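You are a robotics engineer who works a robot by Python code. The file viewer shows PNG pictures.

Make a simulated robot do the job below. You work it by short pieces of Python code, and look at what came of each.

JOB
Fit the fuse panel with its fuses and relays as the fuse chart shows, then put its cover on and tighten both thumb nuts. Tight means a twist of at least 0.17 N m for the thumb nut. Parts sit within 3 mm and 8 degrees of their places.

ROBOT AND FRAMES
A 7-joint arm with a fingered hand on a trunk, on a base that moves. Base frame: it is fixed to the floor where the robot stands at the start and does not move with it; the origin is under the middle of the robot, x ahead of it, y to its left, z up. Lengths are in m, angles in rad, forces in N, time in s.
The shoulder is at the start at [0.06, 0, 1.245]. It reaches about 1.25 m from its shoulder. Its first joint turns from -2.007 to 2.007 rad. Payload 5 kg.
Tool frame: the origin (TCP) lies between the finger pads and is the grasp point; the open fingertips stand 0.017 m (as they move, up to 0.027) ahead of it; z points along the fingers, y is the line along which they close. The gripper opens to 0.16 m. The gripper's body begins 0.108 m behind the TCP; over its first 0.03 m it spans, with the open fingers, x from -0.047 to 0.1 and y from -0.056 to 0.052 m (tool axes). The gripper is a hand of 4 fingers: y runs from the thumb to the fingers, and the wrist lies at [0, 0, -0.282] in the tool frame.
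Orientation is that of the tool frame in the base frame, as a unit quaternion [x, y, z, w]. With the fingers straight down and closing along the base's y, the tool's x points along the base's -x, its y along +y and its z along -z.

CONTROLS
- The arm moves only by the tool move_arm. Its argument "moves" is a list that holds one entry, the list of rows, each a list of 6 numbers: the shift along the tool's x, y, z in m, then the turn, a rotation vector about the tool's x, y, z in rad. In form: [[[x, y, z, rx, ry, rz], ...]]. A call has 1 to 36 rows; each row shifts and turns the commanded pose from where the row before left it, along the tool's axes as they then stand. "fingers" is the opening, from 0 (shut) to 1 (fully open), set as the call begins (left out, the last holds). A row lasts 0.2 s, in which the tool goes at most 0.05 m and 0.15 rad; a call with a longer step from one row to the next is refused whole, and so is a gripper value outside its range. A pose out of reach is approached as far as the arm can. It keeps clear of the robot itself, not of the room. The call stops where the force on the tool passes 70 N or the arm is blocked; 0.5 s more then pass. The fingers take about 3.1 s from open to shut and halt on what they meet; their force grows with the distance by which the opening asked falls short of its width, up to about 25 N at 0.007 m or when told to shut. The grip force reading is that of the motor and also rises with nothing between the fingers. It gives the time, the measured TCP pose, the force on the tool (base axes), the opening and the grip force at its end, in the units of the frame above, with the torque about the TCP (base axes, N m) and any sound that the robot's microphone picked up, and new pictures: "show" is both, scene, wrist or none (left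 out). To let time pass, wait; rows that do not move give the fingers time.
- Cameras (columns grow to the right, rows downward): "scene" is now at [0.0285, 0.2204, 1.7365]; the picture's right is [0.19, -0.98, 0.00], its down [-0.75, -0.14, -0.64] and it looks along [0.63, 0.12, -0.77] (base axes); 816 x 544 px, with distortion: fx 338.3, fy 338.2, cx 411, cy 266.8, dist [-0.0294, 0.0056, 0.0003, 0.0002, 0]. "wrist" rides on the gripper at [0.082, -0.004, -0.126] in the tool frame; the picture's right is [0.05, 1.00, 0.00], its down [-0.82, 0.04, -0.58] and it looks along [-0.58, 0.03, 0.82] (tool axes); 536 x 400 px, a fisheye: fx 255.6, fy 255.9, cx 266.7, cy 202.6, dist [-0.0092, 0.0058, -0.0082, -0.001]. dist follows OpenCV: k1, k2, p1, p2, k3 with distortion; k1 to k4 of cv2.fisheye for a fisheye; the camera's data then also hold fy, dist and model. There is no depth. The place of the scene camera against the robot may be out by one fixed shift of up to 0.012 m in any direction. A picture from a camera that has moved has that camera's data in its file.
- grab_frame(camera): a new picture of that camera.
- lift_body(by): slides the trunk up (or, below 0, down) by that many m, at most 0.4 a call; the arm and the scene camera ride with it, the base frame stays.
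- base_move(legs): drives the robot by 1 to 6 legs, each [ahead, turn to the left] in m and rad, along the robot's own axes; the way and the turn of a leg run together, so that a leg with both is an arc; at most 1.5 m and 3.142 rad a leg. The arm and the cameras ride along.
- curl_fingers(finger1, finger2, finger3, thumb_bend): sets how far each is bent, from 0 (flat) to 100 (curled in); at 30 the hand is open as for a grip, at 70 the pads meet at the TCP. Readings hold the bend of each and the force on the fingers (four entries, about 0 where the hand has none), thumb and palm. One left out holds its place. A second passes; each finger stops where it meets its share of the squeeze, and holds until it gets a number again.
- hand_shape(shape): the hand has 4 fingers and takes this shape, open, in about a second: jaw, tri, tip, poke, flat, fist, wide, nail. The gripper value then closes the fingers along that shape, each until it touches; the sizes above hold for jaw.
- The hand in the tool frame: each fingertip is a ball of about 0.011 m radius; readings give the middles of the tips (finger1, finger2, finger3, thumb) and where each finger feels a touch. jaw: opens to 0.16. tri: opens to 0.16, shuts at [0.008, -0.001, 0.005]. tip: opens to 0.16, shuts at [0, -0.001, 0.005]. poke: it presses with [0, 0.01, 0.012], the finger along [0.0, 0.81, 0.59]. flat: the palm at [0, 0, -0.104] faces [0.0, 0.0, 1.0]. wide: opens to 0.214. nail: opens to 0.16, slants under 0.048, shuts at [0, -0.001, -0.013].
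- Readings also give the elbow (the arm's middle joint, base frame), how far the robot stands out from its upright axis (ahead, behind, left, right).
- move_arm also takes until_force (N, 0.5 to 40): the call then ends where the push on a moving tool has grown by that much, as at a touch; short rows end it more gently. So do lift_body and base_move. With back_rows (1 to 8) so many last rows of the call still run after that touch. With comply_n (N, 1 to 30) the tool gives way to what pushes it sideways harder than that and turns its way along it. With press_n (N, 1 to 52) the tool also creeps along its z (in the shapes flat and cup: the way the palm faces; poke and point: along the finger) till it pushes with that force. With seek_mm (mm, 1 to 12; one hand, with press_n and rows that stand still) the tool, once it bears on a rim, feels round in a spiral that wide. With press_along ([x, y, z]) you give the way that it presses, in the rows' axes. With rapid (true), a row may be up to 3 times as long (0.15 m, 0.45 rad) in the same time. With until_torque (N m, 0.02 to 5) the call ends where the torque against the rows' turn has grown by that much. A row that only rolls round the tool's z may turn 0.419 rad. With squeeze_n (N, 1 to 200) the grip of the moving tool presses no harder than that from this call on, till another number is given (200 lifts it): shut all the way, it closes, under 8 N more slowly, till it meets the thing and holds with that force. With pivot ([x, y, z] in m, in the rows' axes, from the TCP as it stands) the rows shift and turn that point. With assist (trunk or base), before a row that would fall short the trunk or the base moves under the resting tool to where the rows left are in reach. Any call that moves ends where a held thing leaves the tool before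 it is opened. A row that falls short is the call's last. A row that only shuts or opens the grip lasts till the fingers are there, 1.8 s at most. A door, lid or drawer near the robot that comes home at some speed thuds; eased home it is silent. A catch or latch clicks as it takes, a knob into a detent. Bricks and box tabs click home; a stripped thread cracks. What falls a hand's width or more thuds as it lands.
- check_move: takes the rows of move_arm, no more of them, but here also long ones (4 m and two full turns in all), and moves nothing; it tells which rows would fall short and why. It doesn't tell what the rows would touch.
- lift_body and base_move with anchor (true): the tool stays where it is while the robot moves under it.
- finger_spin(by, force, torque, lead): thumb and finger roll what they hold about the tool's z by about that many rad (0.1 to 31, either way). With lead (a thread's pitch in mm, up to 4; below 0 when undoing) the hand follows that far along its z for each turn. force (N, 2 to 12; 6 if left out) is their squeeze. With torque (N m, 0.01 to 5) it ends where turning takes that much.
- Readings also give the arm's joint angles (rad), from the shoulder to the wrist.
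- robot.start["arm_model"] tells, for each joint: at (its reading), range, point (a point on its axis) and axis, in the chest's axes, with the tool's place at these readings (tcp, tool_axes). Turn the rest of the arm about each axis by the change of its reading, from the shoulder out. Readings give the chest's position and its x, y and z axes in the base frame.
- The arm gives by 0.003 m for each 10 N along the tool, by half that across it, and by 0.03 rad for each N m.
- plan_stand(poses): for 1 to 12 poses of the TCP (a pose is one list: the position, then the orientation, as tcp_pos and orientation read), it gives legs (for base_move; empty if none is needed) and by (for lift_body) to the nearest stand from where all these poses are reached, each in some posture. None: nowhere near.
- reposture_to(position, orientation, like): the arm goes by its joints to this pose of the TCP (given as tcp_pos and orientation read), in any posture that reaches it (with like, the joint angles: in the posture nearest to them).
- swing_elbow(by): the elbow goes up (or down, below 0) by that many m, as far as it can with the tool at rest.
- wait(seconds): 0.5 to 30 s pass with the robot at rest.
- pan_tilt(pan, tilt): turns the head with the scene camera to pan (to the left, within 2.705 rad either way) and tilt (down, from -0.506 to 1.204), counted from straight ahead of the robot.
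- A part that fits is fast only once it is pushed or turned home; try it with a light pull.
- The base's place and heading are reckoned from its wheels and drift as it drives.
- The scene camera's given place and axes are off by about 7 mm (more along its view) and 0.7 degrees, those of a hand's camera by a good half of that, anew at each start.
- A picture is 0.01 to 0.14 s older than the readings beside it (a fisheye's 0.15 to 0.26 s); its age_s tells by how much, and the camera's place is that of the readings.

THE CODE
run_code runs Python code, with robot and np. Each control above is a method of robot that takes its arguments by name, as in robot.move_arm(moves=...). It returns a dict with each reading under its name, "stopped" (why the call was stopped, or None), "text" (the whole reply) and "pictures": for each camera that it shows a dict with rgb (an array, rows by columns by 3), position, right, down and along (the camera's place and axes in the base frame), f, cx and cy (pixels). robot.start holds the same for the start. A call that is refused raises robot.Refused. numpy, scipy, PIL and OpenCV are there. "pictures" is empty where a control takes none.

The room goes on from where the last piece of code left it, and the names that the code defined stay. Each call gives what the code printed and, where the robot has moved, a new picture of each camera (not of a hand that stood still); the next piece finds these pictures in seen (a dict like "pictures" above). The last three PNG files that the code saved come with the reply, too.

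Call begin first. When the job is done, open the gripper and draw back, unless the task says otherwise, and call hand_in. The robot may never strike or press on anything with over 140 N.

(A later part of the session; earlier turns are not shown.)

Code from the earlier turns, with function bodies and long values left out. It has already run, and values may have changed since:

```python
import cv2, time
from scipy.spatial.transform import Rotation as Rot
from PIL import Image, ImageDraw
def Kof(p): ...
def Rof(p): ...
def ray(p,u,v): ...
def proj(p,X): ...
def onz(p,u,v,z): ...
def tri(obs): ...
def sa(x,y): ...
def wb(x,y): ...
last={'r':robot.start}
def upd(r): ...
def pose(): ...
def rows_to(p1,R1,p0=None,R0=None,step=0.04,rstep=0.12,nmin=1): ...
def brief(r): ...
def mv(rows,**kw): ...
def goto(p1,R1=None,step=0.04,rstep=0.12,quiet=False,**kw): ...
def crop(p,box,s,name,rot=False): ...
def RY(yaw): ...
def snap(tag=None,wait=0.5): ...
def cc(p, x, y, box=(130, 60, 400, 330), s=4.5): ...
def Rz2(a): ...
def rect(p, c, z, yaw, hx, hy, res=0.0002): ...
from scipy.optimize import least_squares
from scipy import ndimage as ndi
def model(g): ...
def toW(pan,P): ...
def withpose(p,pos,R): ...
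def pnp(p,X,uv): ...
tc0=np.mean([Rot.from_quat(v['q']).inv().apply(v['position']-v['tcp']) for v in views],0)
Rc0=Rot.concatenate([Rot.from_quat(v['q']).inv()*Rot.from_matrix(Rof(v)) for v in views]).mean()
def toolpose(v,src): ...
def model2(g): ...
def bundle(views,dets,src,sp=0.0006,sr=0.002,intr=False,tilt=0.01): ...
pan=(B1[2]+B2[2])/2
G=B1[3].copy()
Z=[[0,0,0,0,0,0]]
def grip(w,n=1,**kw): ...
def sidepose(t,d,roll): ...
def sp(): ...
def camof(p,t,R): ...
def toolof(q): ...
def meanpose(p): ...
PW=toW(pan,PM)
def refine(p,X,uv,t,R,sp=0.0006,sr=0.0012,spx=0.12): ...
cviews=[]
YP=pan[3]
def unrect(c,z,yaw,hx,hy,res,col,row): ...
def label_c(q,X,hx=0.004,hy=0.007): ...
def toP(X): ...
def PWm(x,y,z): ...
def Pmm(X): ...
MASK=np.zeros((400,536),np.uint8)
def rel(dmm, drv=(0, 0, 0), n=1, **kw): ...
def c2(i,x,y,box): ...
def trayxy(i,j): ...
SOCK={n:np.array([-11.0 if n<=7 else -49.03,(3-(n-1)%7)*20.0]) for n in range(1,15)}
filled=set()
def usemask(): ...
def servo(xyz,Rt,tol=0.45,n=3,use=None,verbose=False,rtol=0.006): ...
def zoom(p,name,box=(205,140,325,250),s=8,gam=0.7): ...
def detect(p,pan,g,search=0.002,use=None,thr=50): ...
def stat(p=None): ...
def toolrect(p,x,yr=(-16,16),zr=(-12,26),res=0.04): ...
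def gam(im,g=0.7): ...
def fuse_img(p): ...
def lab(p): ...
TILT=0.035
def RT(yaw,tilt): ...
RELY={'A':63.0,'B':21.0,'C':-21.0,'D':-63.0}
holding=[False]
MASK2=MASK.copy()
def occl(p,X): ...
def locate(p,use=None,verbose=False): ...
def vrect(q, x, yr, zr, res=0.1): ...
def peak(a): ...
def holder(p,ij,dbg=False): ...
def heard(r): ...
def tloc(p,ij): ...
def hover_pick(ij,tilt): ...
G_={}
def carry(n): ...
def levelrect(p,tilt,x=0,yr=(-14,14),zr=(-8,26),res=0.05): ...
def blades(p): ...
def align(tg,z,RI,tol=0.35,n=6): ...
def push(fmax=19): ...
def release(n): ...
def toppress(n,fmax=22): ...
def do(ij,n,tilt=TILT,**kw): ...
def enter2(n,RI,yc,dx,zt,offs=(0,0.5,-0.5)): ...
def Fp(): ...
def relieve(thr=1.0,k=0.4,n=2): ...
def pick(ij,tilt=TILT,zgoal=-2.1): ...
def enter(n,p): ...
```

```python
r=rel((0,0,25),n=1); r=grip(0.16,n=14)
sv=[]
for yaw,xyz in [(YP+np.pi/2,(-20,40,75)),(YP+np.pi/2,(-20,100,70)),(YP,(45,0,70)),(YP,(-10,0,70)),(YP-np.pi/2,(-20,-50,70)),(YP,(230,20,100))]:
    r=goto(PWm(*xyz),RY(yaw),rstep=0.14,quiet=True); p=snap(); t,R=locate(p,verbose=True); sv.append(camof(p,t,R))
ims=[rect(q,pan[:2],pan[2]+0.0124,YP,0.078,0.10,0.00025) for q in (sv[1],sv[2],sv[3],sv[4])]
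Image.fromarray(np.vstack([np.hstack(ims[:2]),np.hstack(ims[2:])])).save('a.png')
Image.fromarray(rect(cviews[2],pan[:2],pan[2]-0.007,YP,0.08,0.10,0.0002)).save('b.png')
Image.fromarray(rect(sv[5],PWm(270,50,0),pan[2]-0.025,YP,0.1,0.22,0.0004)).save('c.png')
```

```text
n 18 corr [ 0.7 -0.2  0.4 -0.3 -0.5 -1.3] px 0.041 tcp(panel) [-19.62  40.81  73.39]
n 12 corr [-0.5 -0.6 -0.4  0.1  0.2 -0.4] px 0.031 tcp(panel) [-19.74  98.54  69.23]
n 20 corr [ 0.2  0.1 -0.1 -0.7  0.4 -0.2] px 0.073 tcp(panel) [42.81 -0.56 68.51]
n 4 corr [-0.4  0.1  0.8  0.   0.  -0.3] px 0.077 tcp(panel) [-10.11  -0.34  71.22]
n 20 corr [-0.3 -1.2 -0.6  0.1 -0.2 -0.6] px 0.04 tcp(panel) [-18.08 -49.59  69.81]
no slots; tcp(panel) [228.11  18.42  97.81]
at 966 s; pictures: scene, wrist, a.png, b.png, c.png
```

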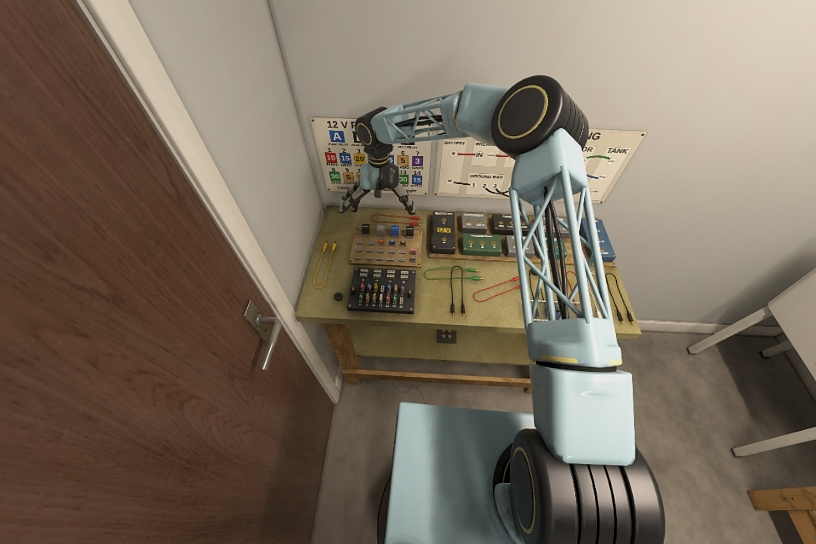

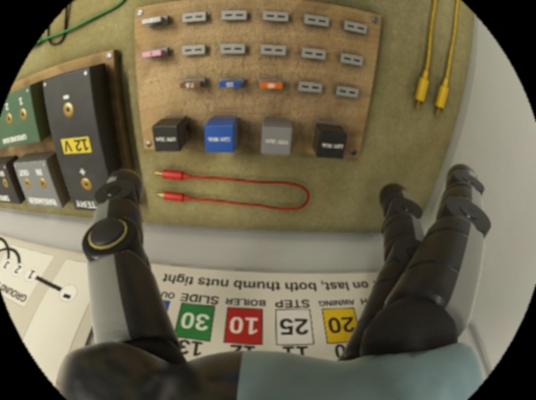

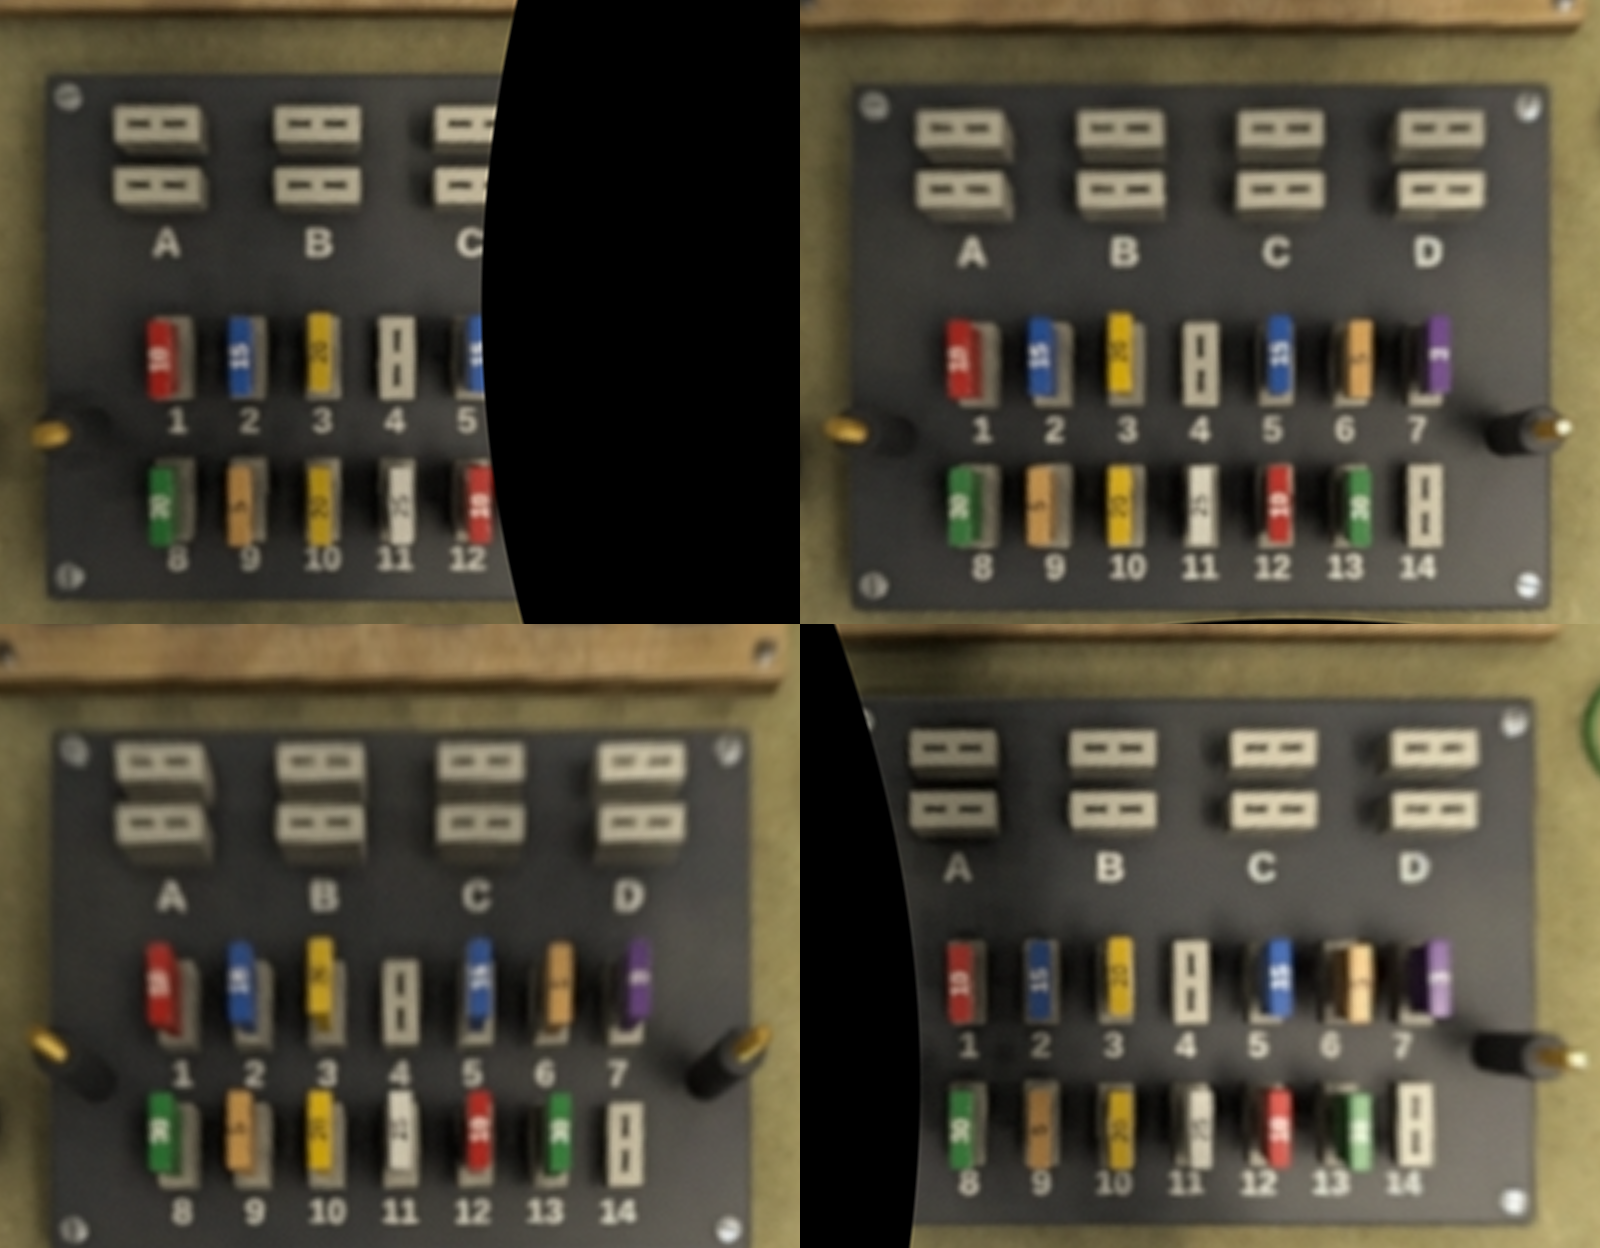

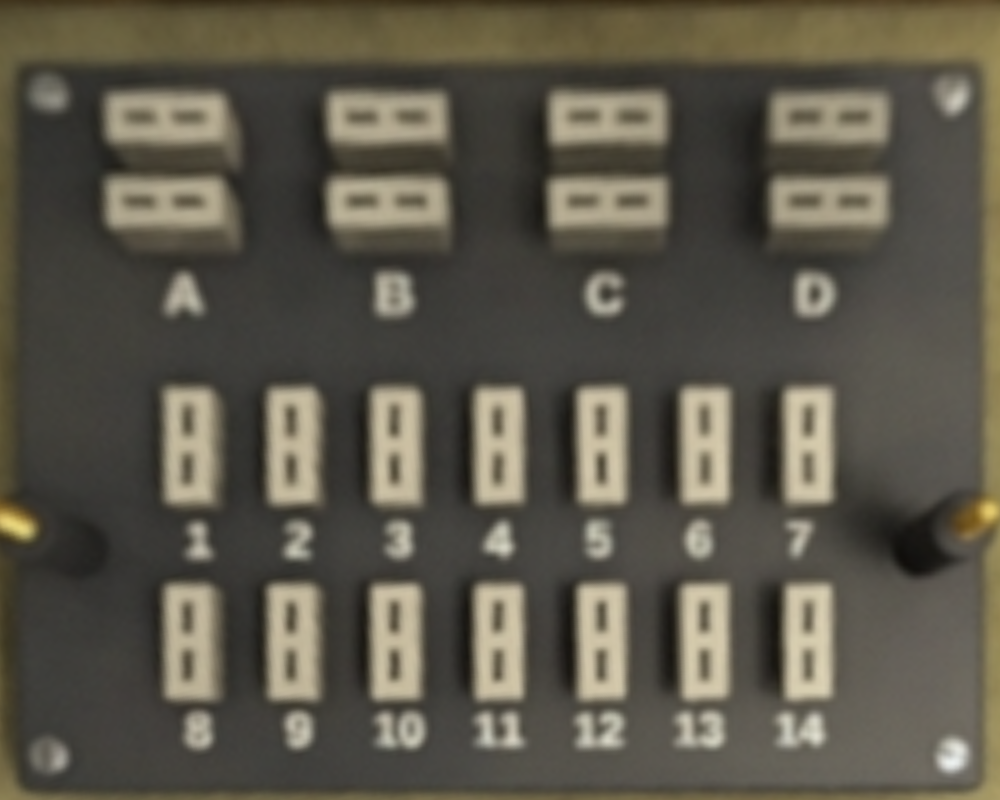

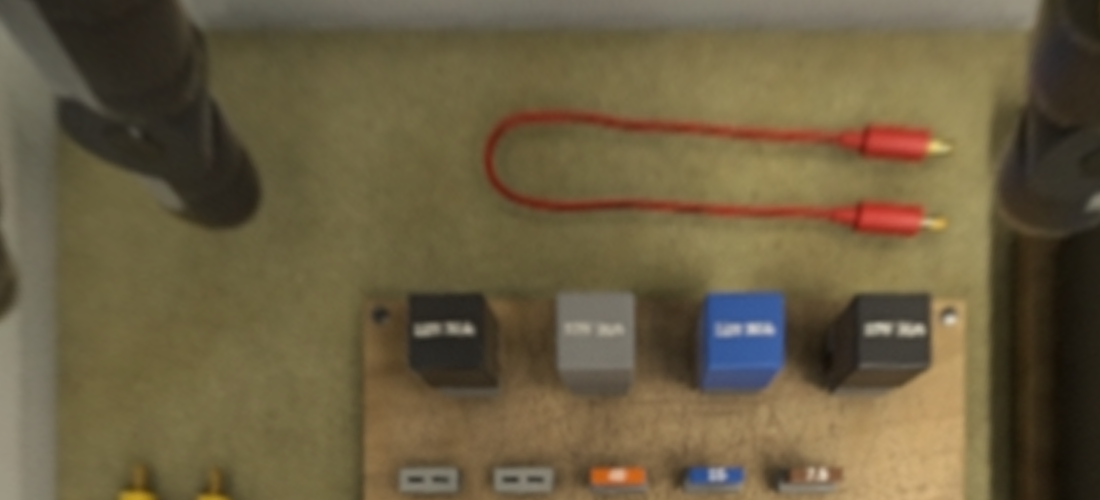

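```python
def patch(q,X,hx,hy,res=0.00015): return ndi.gaussian_filter(rect(q,X,X[2],YP,hx,hy,res).astype(np.float32).min(2) ,1.0)
def match(q,X,T,hx,hy,s=0.0024,res=0.00015):
    n=int(round(s/res)); H,W=T.shape
    I=patch(q,X,(H+2*n)*res/2+1e-9,(W+2*n)*res/2+1e-9,res)
    c=cv2.matchTemplate(I,T,cv2.TM_CCOEFF_NORMED); a,b=np.unravel_index(c.argmax(),c.shape)
    if a in(0,c.shape[0]-1) or b in(0,c.shape[1]-1): return None,0
    da=peak(c[:,b])-n; db=peak(c[a])-n
    return proj(q,np.r_[X[:2]+Rz2(YP)@np.array([-da*res,-db*res]),X[2]])[0],float(c[a,b])
def blocked(q,Pm,boxes):
    C=Pmm(q['position']);D=C-Pm
    for lo,hi in boxes:
        with np.errstate(divide='ignore',invalid='ignore'):
            t1=(lo-Pm)/D;t2=(hi-Pm)/D
        if ((np.minimum(t1,t2).max(1)<np.maximum(t1,t2).min(1))&(np.maximum(t1,t2).min(1)>0)).any(): return True
    return False
def allboxes(fill):
    B=[]
    for n,c in SOCK.items():
        B.append((np.r_[c-[11,4.5],-8],np.r_[c+[11,4.5],0]))
        if n in fill: B.append((np.r_[c-[10,3],0],np.r_[c+[10,3],12]))
    for k,y in RELY.items():
        B.append((np.array([29.5,y-11,-8]),np.array([54.5,y+11,3.9])))
        if k in fill: B.append((np.array([29,y-13,0]),np.array([55,y+13,31])))
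    for y in(84,-84): B.append((np.array([-36,y-6,-8]),np.array([-24,y+6,27])))
    return B
OPEN=np.zeros((400,536),np.uint8); OPEN[165:,:160]=1; OPEN[160:,370:]=1; OPEN[330:]=1
def visible(q,Xm,h,fill,mask):
    cs=np.array([[Xm[0]+a*h[0],Xm[1]+b*h[1],Xm[2]+0.6] for a in(-1,0,1) for b in(-1,0,1)])
    uv=np.round(proj(q,toW(pan,cs/1000))).astype(int)
    if (uv<8).any() or (uv[:,0]>527).any() or (uv[:,1]>391).any() or (np.hypot(uv[:,0]-267,uv[:,1]-203)>255).any(): return False
    if mask[uv[:,1],uv[:,0]].any(): return False
    return not blocked(q,cs,allboxes(fill))
LM={}
def mapmark(name,Xm,h,ref,qs,fills):
    X=PWm(*Xm); uv0=proj(ref,X)[0]; e=[];obs=[]
    for it in range(3):
        T=patch(ref,X,h[0]/1000,h[1]/1000); obs=[(ref,*uv0)]
        for q,f in zip(qs,fills):
            if q is ref or not visible(q,Pmm(X),(h[0]-1.2,h[1]-1.2),f,OPEN): continue
            uv,c=match(q,X,T,0,0)
            if c>0.75: obs.append((q,*uv))
        if len(obs)<3: print(name,'too few');return
        Xn,e=tri(obs); X=onz(ref,*uv0,Xn[2])
    LM[name]=dict(X=Xn,T=patch(ref,X,h[0]/1000,h[1]/1000),h=h); print(name,Pmm(Xn).round(2),len(obs),max(e))
qs=[cviews[i] for i in (0,2,3,4,5,9,10,11)]; fl=[set()]*8
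for k,y in RELY.items(): mapmark(k,(21,y,-7),(5.5,5.5),cviews[2],qs,fl)
for n,c in SOCK.items(): mapmark('n%d'%n,(-28.2 if n<=7 else -66.2,c[1],-7),(4.2,5.5),cviews[2],qs,fl)
for n in sorted(x for x in filled): mapmark('f%d'%n,(*SOCK[n],12.4),(6,2.6),sv[2],sv[:5],[filled]*5)
```

```text
A [20.94 62.93 -6.81] 7 0.0001
B [20.93 20.99 -6.79] 8 0.0001
C [ 20.89 -20.96  -6.73] 8 0.0001
D [ 20.97 -62.95  -6.94] 7 0.0001
n1 [-28.19  59.98  -6.93] 8 0.0002
n2 [-28.27  39.92  -6.76] 8 0.0001
n3 [-28.33  19.99  -6.78] 8 0.0001
n4 [-28.31  -0.05  -6.74] 8 0.0001
n5 [-28.32 -20.02  -6.72] 8 0.0001
n6 [-28.35 -39.96  -6.73] 8 0.0001
n7 [-28.49 -59.93  -6.69] 8 0.0002
n8 [-66.29  59.79  -6.42] 7 0.0002
n9 [-66.32  39.86  -6.62] 8 0.0003
n10 [-66.25  19.95  -6.58] 8 0.0001
n11 [-66.28  -0.07  -6.48] 8 0.0001
n12 [-66.32 -20.01  -6.63] 8 0.0001
n13 [-66.31 -39.96  -6.59] 8 0.0001
n14 [-66.37 -59.9   -6.56] 8 0.0002
f1 [-11.11  59.77  12.82] 5 0.0002
f2 [-11.07  39.98  12.47] 5 0.0001
f3 [-11.05  20.04  12.23] 3 0.0001
f5 [-11.07 -19.89  12.76] 4 0.0001
f6 [-11.17 -39.72  12.76] 4 0.0002
f7 [-11.05 -59.84  12.8 ] 4 0.0001
f8 [-49.01  59.77  12.78] 5 0.0002
f9 [-48.96  39.78  13.41] 5 0.0003
f10 [-49.    19.81  13.77] 5 0.0001
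f11 [-49.09   0.04  12.74] 5 0.0001
f12 [-49.12 -20.01  12.56] 4 0.0001
f13 [-49.05 -39.79  13.12] 4 0.0002
at 966 s; pictures: none, as the robot has not moved
```

```python
MODE=['nail']
MASKR=np.zeros((400,536),np.uint8); MASKR[158:,75:]=1; MASKR[145:,390:]=1
def curmask():
    if MODE[0]=='open': return OPEN
    if MODE[0]=='tip': return MASKR
    return MASK2 if holding[0] else MASK
def occl(p,X):
    uv=np.round(proj(p,X)).astype(int)
    ins=(uv[:,0]>5)&(uv[:,0]<530)&(uv[:,1]>5)&(uv[:,1]<395)
    o=~ins; o[ins]=curmask()[uv[ins,1],uv[ins,0]]>0
    C=toP(p['position'])[0]*1000;P=toP(X)*1000
    for n in filled:
        if isinstance(n,int): c=SOCK[n];lo=np.r_[c-[12.5,4.5],0];hi=np.r_[c+[12.5,4.5],13]
        else: c=np.array([42,RELY[n]]);lo=np.r_[c-15,0];hi=np.r_[c+15,32]
        D=C-P
        with np.errstate(divide='ignore',invalid='ignore'):
            t1=(lo-P)/D;t2=(hi-P)/D
        o|=(np.minimum(t1,t2).max(1)<np.maximum(t1,t2).min(1))&(np.maximum(t1,t2).min(1)>0)
    return o
def locate(p,use=None,verbose=False,lm=True):
    t,R=meanpose(p); q=camof(p,t,R)
    d,off=detect(q,pan,G[:8],search=0.0024,use=usemask() if use is None else use)
    X=list(PW[d[:,0].astype(int)]);uv=list(d[:,1:]);names=[]
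    if lm:
      for name,L in LM.items():
        if not visible(q,Pmm(L['X']),(L['h'][0]-1.2,L['h'][1]-1.2),filled,curmask()): continue
        u,c=match(q,L['X'],L['T'],0,0,s=0.003)
        if c>0.8: X.append(L['X']);uv.append(u);names.append(name)
    p['nslot']=len(X)
    if len(X)<2:
        if verbose: print('no marks; tcp(panel)',Pmm(t).round(2))
        p['loc']=(t,R);return t,R
    t2,R2,x,e=refine(p,np.array(X),np.array(uv),t,R,spx=0.15)
    if verbose: print('slots',len(d),'marks',len(names),'corr',(x*1000).round(1),'px',round(e,3),'tcp(panel)',Pmm(t2).round(2))
    p['loc']=(t2,R2);return t2,R2
MODE[0]='open'
for q in sv[:5]:
    q=dict(q); t,R=toolof(q); q['tcp']=t;q['q']=R.as_quat(); 
    q2=withpose(q,t+R.apply(tc0),(R*Rc0).as_matrix()); print(Pmm(t).round(2)); locate(q2,use=np.zeros(44,bool),verbose=True)
MODE[0]='tip'
upd(robot.hand_shape(shape='tip')); r=grip(0.036,n=14,squeeze_n=200); print(r['fingertips'],r['gripper_width'])
RR=RY(YP+np.pi/2)
r=goto(PWm(221.7,80,75),RR,rstep=0.14); r=goto(PWm(221.7,80,42),RR,step=0.015)
p=snap(); t,R=locate(p,verbose=True); q=camof(p,t,R)
zoom(p,'a.png',box=(190,120,340,240),s=6)
def hrect(q,c,z,h=22,res=0.05): return gam(rect(q,PWm(c[0],c[1],0),pan[2]+z/1000,YP,h/1000,h/1000,res/1000))
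Image.fromarray(hrect(q,(221.7,80),17.2)).save('b.png')
```

```text
[-19.62  40.81  73.39]
slots 0 marks 27 corr [ 0.1 -0.  -0.2  1.1  0.1 -0.1] px 0.04 tcp(panel) [-19.56  40.78  73.2 ]
[-19.74  98.54  69.23]
slots 0 marks 17 corr [ 0.   0.1 -0.1  0.1 -0.2 -0.2] px 0.039 tcp(panel) [-19.7   98.63  69.09]
[42.81 -0.56 68.51]
slots 0 marks 30 corr [-0.  -0.  -0.1 -0.5  0.  -0.1] px 0.053 tcp(panel) [42.77 -0.58 68.39]
[-10.11  -0.34  71.22]
slots 0 marks 29 corr [ 0.1 -0.  -0.1 -0.   0.4  0. ] px 0.055 tcp(panel) [-10.07  -0.37  71.13]
[-18.08 -49.59  69.81]
slots 0 marks 29 corr [-0.  -0.   0.2  1.2 -0.1 -0.1] px 0.053 tcp(panel) [-18.12 -49.62  70.  ]
[[0.0297, 0.1252, -0.015], [0.0002, 0.0276, 0.0055], [-0.0305, 0.1254, -0.0155], [0.0008, -0.0312, 0.0038]] 0.0351
t 975.0 pos [0.8286, 0.6362, 0.9492] q [0.787, -0.617, 0.001, -0.002] F [-1.2, -0.9, 0.4] T [0.01, 0.02, -0.01] w 0.0351 ff [0.0, 0.0, 0.0, 0.0, 0.1, 0.0] stop None
t 976.1 pos [0.8282, 0.6354, 0.9161] q [0.786, -0.618, 0.001, -0.002] F [-0.8, 0.0, 0.9] T [0.02, 0.01, 0.01] w 0.0351 ff [0.1, 0.1, 0.1, 0.0, 0.0, 0.0] stop None
slots 11 marks 0 corr [-0.   0.2  0.1 -0.4  0.  -0.8] px 0.073 tcp(panel) [220.99  80.77  41.28]
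at 977 s; pictures: scene, wrist, a.png, b.png
```

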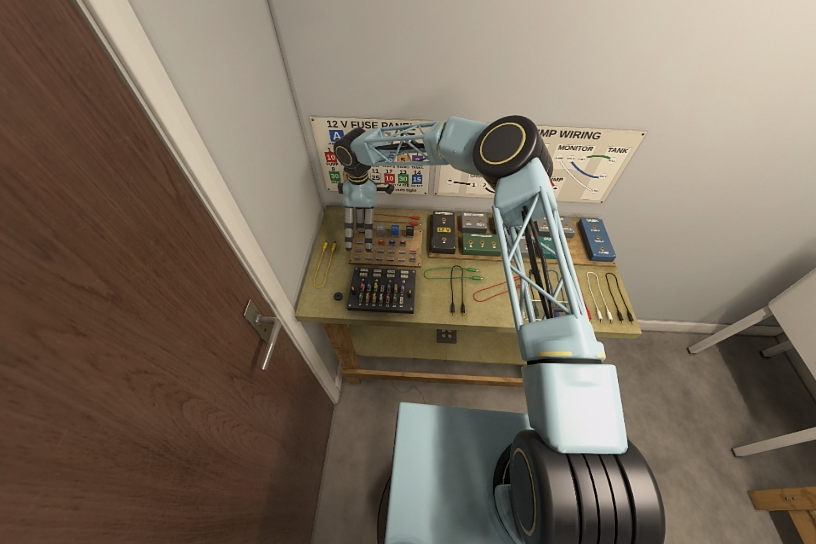

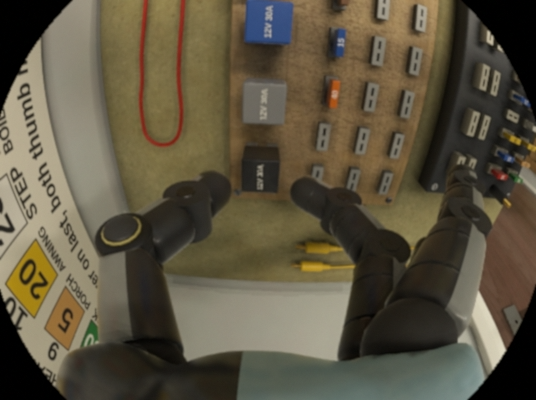

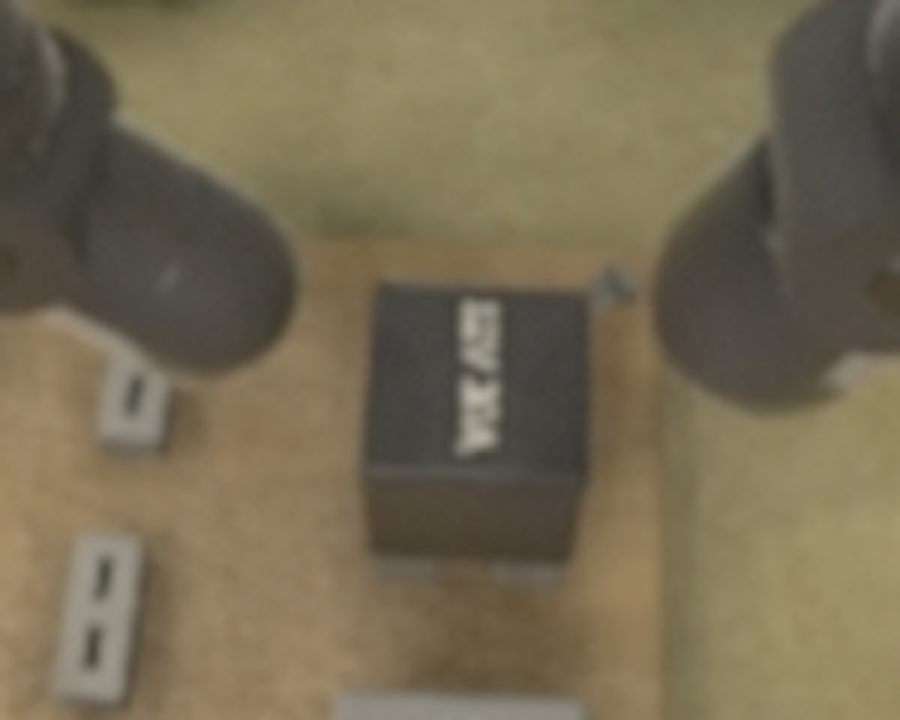

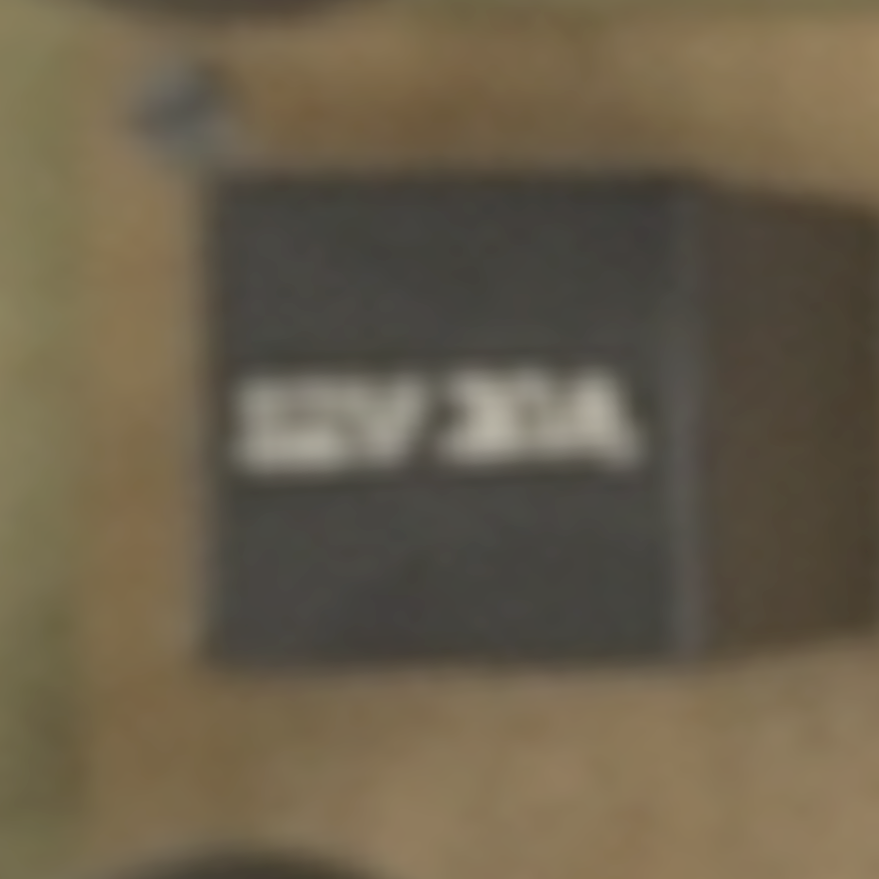

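```python
RELT=[np.array([222.4,y]) for y in (79.7,29.8,-20.1,-70.0)]
def rpick(k):
    c=RELT[k]; tg=c-np.array([0.7,0])
    align(tg,36,RR,tol=0.7,n=2)
    r=rel((0,0,-20),n=10,until_force=5); assert not r['stopped']
    p,P=align(tg,14,RR,tol=0.5,n=3); stat()
    grip(0.015,n=1,squeeze_n=4); r=grip(0.015,n=1,squeeze_n=18); upd(robot.wait(seconds=0.5)); stat()
    upd(robot.curl_fingers(finger1=0,finger3=0)); mv(Z*2,squeeze_n=200); upd(robot.wait(seconds=0.7)); stat(); relieve(1.2,0.3,3)
    p0=snap(); P=Pmm(locate(p0,verbose=True)[0]); stat(); G_.update(P=P,c=c,p0=p0)
    for i in range(2):
        r=rel((0,0,4),n=3); upd(robot.wait(seconds=0.7)); stat(); relieve(1.2,0.3,1)
    r=rel((0,0,12),n=4); p1=snap(); stat(); holding[0]=True; G_['p1']=p1
    Image.fromarray(np.hstack([zoom(p0,None,box=(205,140,325,240),s=6),zoom(p1,None,box=(205,140,325,240),s=6)])).save('a.png')
rpick(0)
```

```text
aligned [221.16  79.83  35.64] err [ 0.54 -0.13  0.36] n 10 it 1
  aligned [222.13  79.36  14.4 ] err [-0.43  0.34 -0.4 ] n 7 it 1
  F [0.04, 0.16, -0.12] T [0.01, 0.02, 0.0] ff [0.0, 0.0, 0.0, 0.0, 0.0, 0.0] gf 0.0 w 0.0351 bend [2.0, 61.0, 1.0, 61.0] touch None 
  F [0.79, -0.12, -0.15] T [-0.02, -0.03, 0.01] ff [0.0, 15.7, 0.0, 0.0, 16.5, 0.0] gf 18.1 w 0.0214 bend [26.0, 65.0, 26.0, 65.0] touch [None, [0.0002, 0.0144, 0.0062], None, [-0.0005, -0.0121, 0.0036]] 
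  F [0.59, 0.43, -0.02] T [0.02, -0.01, 0.0] ff [0.0, 15.8, 0.0, 0.0, 16.5, 0.0] gf 16.2 w 0.1381 bend [0.0, 65.0, 1.0, 65.0] touch [None, [0.0, 0.0143, 0.0065], None, [0.0001, -0.0118, 0.0042]] 
slots 7 marks 0 corr [-1.1  0.9 -0.4  0.   0.1 -0.6] px 0.077 tcp(panel) [221.67  79.45  13.78]
  F [0.55, -0.19, -0.03] T [0.0, -0.03, 0.0] ff [0.0, 15.8, 0.0, 0.0, 16.5, 0.0] gf 16.5 w 0.1381 bend [0.0, 65.0, 1.0, 65.0] touch [None, [0.0006, 0.0139, 0.0061], None, [0.0, -0.012, 0.0039]] 
  F [-0.16, -0.26, -0.3] T [0.02, 0.01, 0.01] ff [0.0, 16.1, 0.0, 0.0, 16.3, 0.0] gf 16.6 w 0.1381 bend [0.0, 65.0, 1.0, 65.0] touch [None, [0.0004, 0.0139, 0.0065], None, [-0.0006, -0.0122, 0.0039]] 
  F [-0.29, 0.02, -0.16] T [-0.01, 0.03, -0.02] ff [0.0, 16.3, 0.0, 0.0, 16.3, 0.1] gf 16.2 w 0.1381 bend [0.0, 65.0, 1.0, 65.0] touch [None, [0.0001, 0.014, 0.0066], None, [0.0006, -0.0123, 0.0033]] 
  F [-0.11, 0.21, -0.68] T [-0.01, 0.02, 0.02] ff [0.0, 16.3, 0.0, 0.0, 16.2, 0.0] gf 16.4 w 0.1381 bend [0.0, 65.0, 1.0, 65.0] touch [None, [-0.0002, 0.014, 0.0058], None, [-0.0008, -0.0127, 0.0047]]
at 993 s; pictures: scene, wrist, a.png
```

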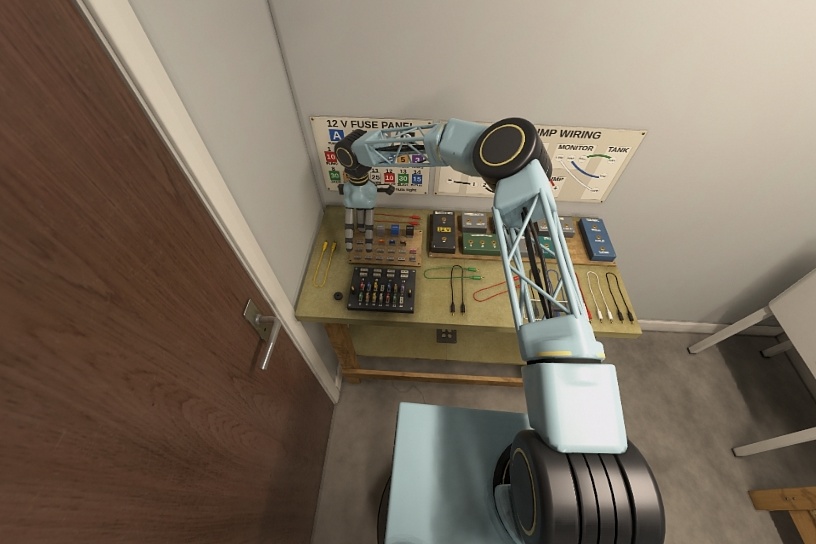

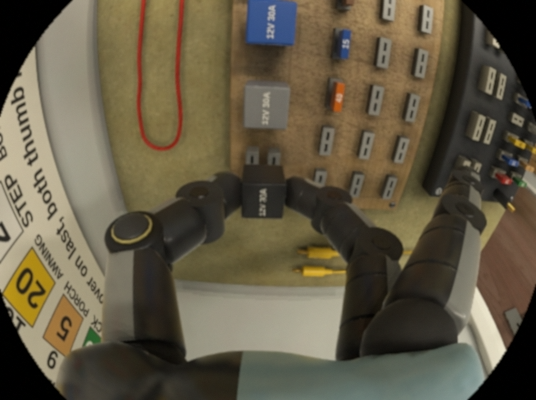

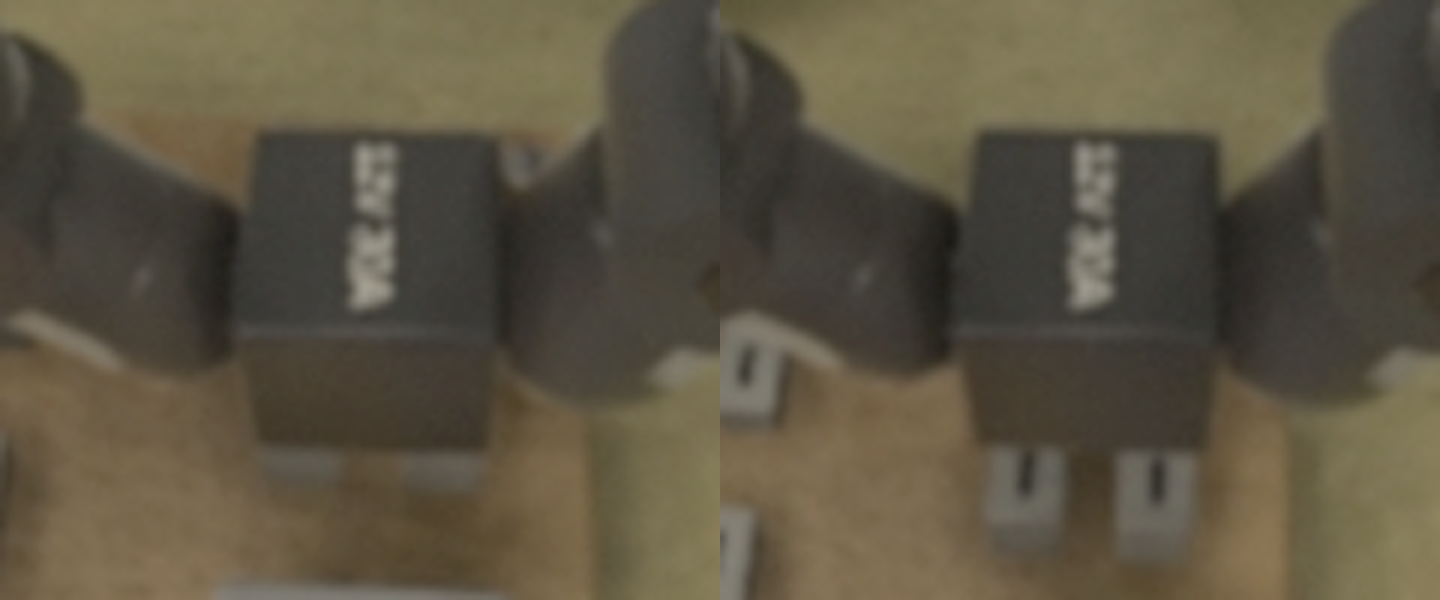

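```python
def toprect(p,z,h=17,res=0.05,tilt=0):
    q=camof(p,np.zeros(3),Rot.from_rotvec([tilt,0,0]))
    Y,X=np.meshgrid(np.arange(h,-h,-res)-res/2,np.arange(-h,h,res)+res/2)
    uv=proj(q,np.c_[X.ravel(),Y.ravel(),np.full(Y.size,z)]/1000).astype(np.float32)
    return cv2.remap(p['rgb'],uv[:,0].reshape(Y.shape),uv[:,1].reshape(Y.shape),cv2.INTER_CUBIC)
def edge(prof,coords,c,w=2.5):
    g=np.linalg.norm(np.gradient(ndi.gaussian_filter1d(prof,4,axis=0),axis=0),axis=1)
    m=np.where(np.abs(coords-c)<w)[0]; return coords[m[0]]+(coords[1]-coords[0])*peak(g[m])
def relay_meas(p,ztop):
    im=toprect(p,ztop).astype(float); xs=-17+(np.arange(im.shape[0])+.5)*.05; ys=17-(np.arange(im.shape[1])+.5)*.05
    far=[edge(im[:,np.abs(ys-y0)<2].mean(1),xs,-12.5) for y0 in(7,-7)]
    sel=(xs>-11.3)&(xs<-8.5); l,r_=[edge(im[sel].mean(0),ys,c) for c in(12.5,-12.5)]
    dx=np.mean(far)+12.5
    im2=levelrect(p,0,x=dx+12.5,yr=(-17,17),zr=(-8,32)).astype(float); zs=-8+(np.arange(im2.shape[0])+.5)*.05
    zb=[edge(im2[:,np.abs(ys-y0)<1.5].mean(1),zs,ztop+25.5,4) for y0 in(9,0,-9)]
    sel=(zs>np.median(zb)-6)&(zs<np.median(zb)-1.5); l2,r2=[edge(im2[sel].mean(0),ys,c) for c in(12.5,-12.5)]
    print('far',np.round(far,2),'top l,r %.2f %.2f'%(l,r_),'bottom z',np.round(zb,2),'bottom l,r %.2f %.2f'%(l2,r2),'ztop %.2f'%ztop)
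    Image.fromarray(gam(np.vstack([im,im2]).astype(np.uint8),0.6)).save('b.png')
    return dx,(l+r_)/2,(l2+r2)/2,np.median(zb)
zt=G_['P'][2]-17.2
print(relay_meas(G_['p0'],zt)); print(relay_meas(G_['p1'],zt)); print('pick offs',G_['P'][:2]-G_['c'])
t,R=locate(G_['p1'],verbose=True); Image.fromarray(hrect(camof(G_['p1'],t,R),G_['c'],-7.7)).save('c.png')
```

```text
far [-12.2  -12.94] top l,r 13.17 -11.88 bottom z [19.79 20.14 19.29] bottom l,r 12.01 -12.28 ztop -3.42
(np.float64(-0.07037269763439724), np.float64(0.6464729646130571), np.float64(-0.1372283447156022), np.float64(19.7889087964804))
far [-12.24 -12.87] top l,r 13.13 -11.85 bottom z [19.79 20.36 19.16] bottom l,r 12.66 -12.39 ztop -3.42
(np.float64(-0.05284670656427792), np.float64(0.6378168347178574), np.float64(0.13144810690405073), np.float64(19.790334301398712))
pick offs [-0.7272 -0.2454]
slots 10 marks 0 corr [-0.2  1.  -0.5  0.2 -0.2 -1. ] px 0.047 tcp(panel) [221.86  79.97  34.08]
at 993 s; pictures: b.png, c.png
```

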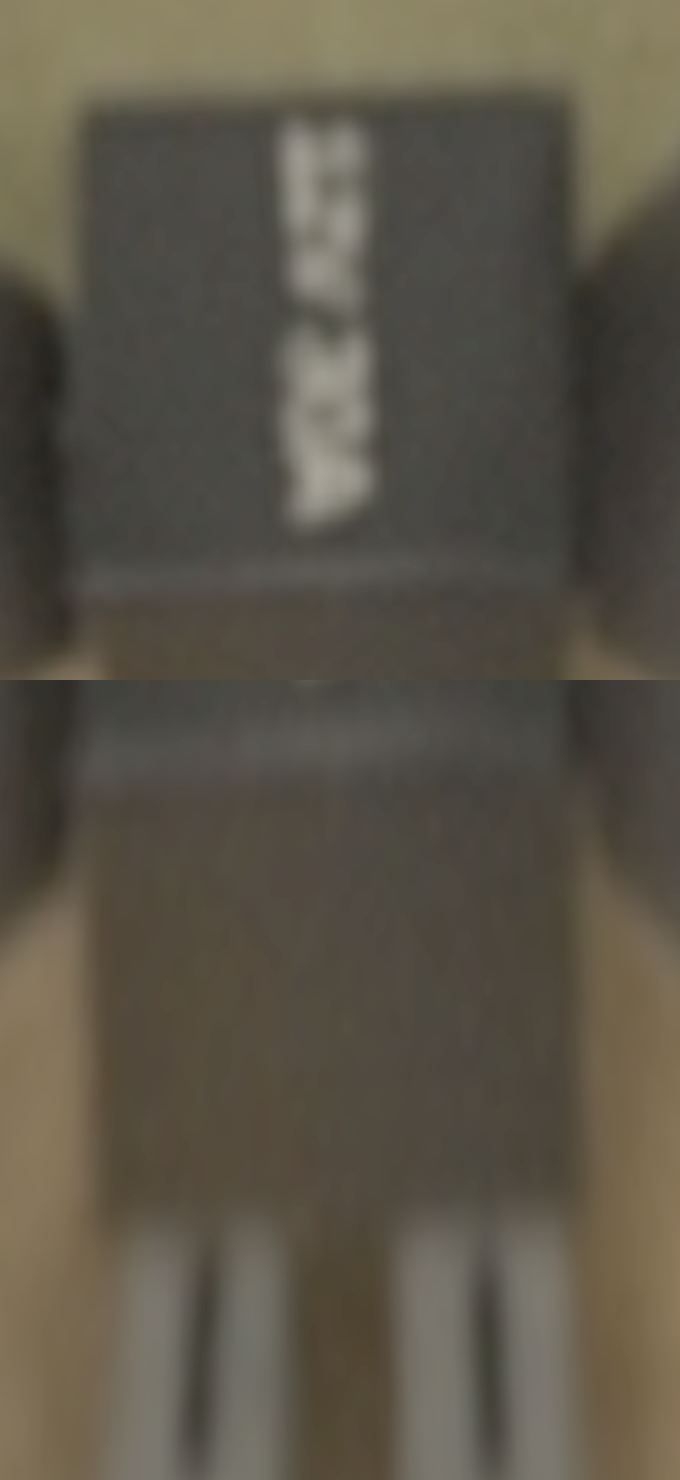

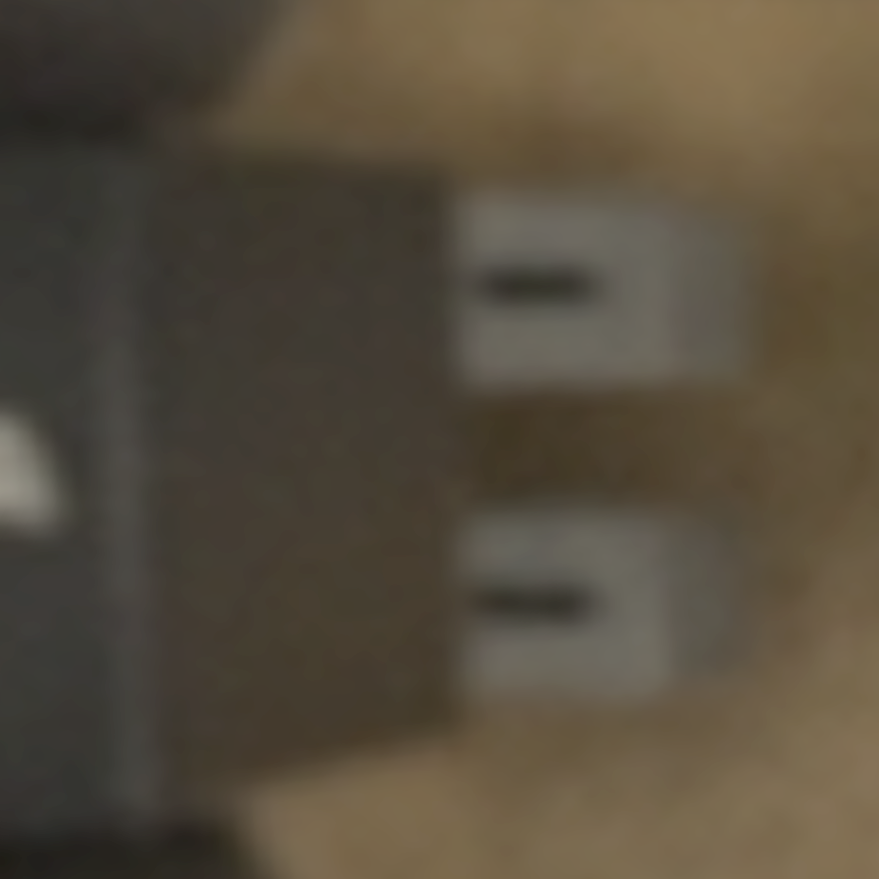

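```python
def boxfit(p,ztop,H=25.0,x0=None,fitH=False,show='b.png'):
    q=camof(p,np.zeros(3),Rot.identity()); img=p['rgb'].astype(np.float32); a=12.5
    segs=[((-a,-10,0),(-a,10,0),8),((-11.5,a,0),(-7,a,0),3),((-11.5,-a,0),(-7,-a,0),3),((a,-10,0),(a,10,0),5),
          ((a,a,11),(a,a,H-2),4),((a,-a,13),(a,-a,H-2),4),((a,-11,H),(a,11,H),9)]
    pts=[];dirs=[];wts=[]
    for k,(A_,B_,n) in enumerate(segs):
        A_=np.array(A_,float);B_=np.array(B_,float)
        for s in np.linspace(0,1,n): pts.append(A_+s*(B_-A_));dirs.append((B_-A_)/np.linalg.norm(B_-A_));wts.append(0.3 if k==3 else 1)
    pts=np.array(pts);dirs=np.array(dirs);wts=np.array(wts);isb=pts[:,2]>H-0.1
    def W(x,P):
        P=P.copy(); 
        if len(P)==len(pts): P[isb,2]+=x[6]
        return (Rot.from_rotvec(x[3:6]).apply(P)+x[:3])/1000
    x=np.array([0,0.5,ztop,0,0,0,0.]) if x0 is None else x0.copy()
    for it,rad in enumerate((2.5,1.8,1.2)):
        uv=proj(q,W(x,pts));tg=proj(q,W(x,pts+dirs*0.5))-uv;tg/=np.linalg.norm(tg,axis=1)[:,None];nr=np.c_[-tg[:,1],tg[:,0]]
        ss=np.arange(-4,4.01,0.1);obs=[];st=[]
        for u,t_,n_ in zip(uv,tg,nr):
            S_=(u[None,None]+ss[:,None,None]*n_+np.linspace(-1.5,1.5,7)[None,:,None]*t_).astype(np.float32)
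            pr=cv2.remap(img,S_[...,0],S_[...,1],cv2.INTER_CUBIC).mean(1)
            g=np.linalg.norm(np.gradient(ndi.gaussian_filter1d(pr,4,axis=0),axis=0),axis=1)*10
            m=np.where(np.abs(ss)<=rad)[0];k=peak(g[m]);obs.append(u+n_*(ss[m[0]]+0.1*k));st.append(min(1,g[m].max()/15)*(0<k<len(m)-1))
        obs=np.array(obs);st=np.array(st)*wts
        f=lambda x: np.r_[((proj(q,W(x,pts))-obs)*nr).sum(1)*st/0.2,(x[2]-ztop)/0.4,x[4]/0.03,x[6]/(1.5 if fitH else 0.05)]
        s=least_squares(f,x,loss='soft_l1',x_scale=[1,1,1,.05,.05,.05,1]);x=s.x
    sd=np.sqrt(np.diag(np.linalg.inv(s.jac.T@s.jac)))
    tip=Rot.from_rotvec(x[3:6]).apply([0,0,H+8])+x[:3]
    print('box',x.round(3),'sd',sd.round(3),'rms',np.sqrt(np.mean(s.fun**2)).round(2),'blade centre',tip.round(2))
    if show:
        im=cv2.resize(gam(p['rgb'][150:230,225:305],0.6),None,fx=9,fy=9,interpolation=cv2.INTER_CUBIC)
        for u,o in zip(proj(q,W(x,pts)),obs):
            cv2.circle(im,(int((u[0]-225+.5)*9),int((u[1]-150+.5)*9)),3,(255,0,0),-1);cv2.circle(im,(int((o[0]-225+.5)*9),int((o[1]-150+.5)*9)),2,(0,255,255),-1)
        Image.fromarray(im[::-1,::-1]).save(show)
    return x
x=boxfit(G_['p0'],zt,fitH=True); x=boxfit(G_['p1'],zt,fitH=True); x=boxfit(G_['p1'],zt,H=24.0)
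```

```text
box [-0.226  0.865 -2.253  0.054 -0.07   0.01   0.038] sd [0.583 0.213 0.577 0.02  0.03  0.015 0.809] rms 1.03 blade centre [-2.53 -0.94 30.62]
box [-0.183  0.795 -3.     0.043 -0.011  0.005 -2.04 ] sd [0.291 0.116 0.314 0.013 0.017 0.01  0.357] rms 0.66 blade centre [-0.54 -0.64 29.97]
box [ 0.228  0.727 -2.921  0.035 -0.061  0.    -0.006] sd [0.335 0.103 0.308 0.011 0.012 0.009 0.05 ] rms 0.71 blade centre [-1.73 -0.39 29.  ]
at 993 s; pictures: b.png
```

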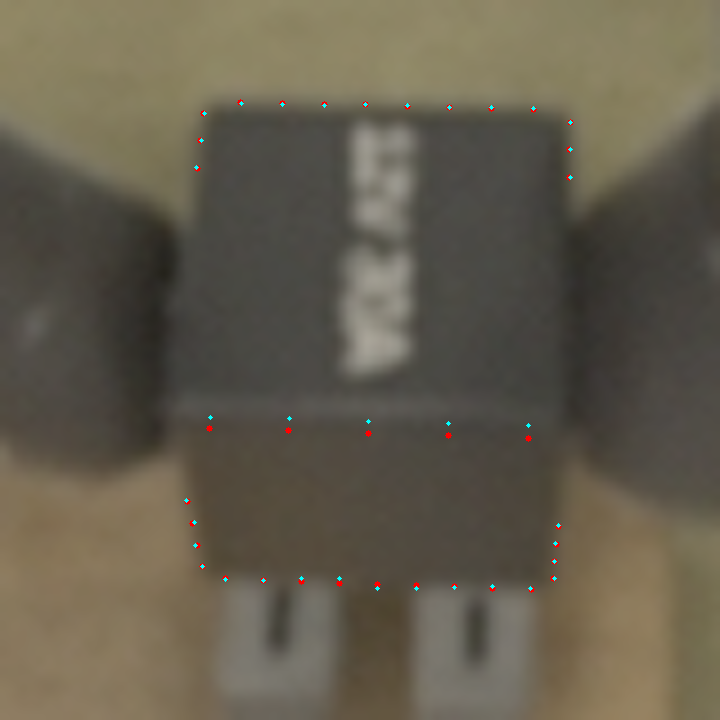

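```python
th,Rh=p['loc'];Ph=Pmm(th);print(Ph,(RR.inv()*Rh).as_rotvec())
x0=np.array([Ph[1]-79.6,Ph[0]-222.4,Ph[2]-17.2,0,0,0,-1.5]);print(x0)
xr=boxfit(p,x0[2],x0=x0,fitH=True)
for k,c in ((1,29.8),):
    xr2=boxfit(p,x0[2],x0=np.array([Ph[1]-c,Ph[0]-222.4,Ph[2]-17.2,0,0,0,-1.5]),fitH=True,show=None)
xr=boxfit(p,x0[2],H=23.3,x0=x0*[1,1,1,1,1,1,0],show=None)
x=boxfit(G_['p1'],zt,H=23.3,show=None)
```

```text
[220.9856  80.7702  41.2756] [0.005  0.0003 0.0032]
[ 1.1702 -1.4144 24.0756  0.      0.      0.     -1.5   ]
box [ 1.669 -1.377 24.469  0.017 -0.072  0.005  0.26 ] sd [0.365 0.116 0.409 0.013 0.024 0.01  0.956] rms 0.79 blade centre [-0.69 -1.93 57.38]
box [51.155 -1.28  23.617  0.002 -0.003 -0.011 -3.37 ] sd [0.147 0.126 0.4   0.012 0.011 0.011 1.745] rms 1.08 blade centre [51.04 -1.34 56.62]
box [ 1.247 -1.321 24.482  0.026 -0.015  0.01   0.004] sd [0.318 0.16  0.406 0.02  0.01  0.013 0.05 ] rms 0.88 blade centre [ 0.77 -2.12 55.77]
box [-0.141  0.778 -2.892  0.04  -0.025  0.004 -0.005] sd [0.313 0.114 0.29  0.012 0.012 0.009 0.05 ] rms 0.66 blade centre [-0.92 -0.49 28.37]
at 993 s; pictures: b.png
```

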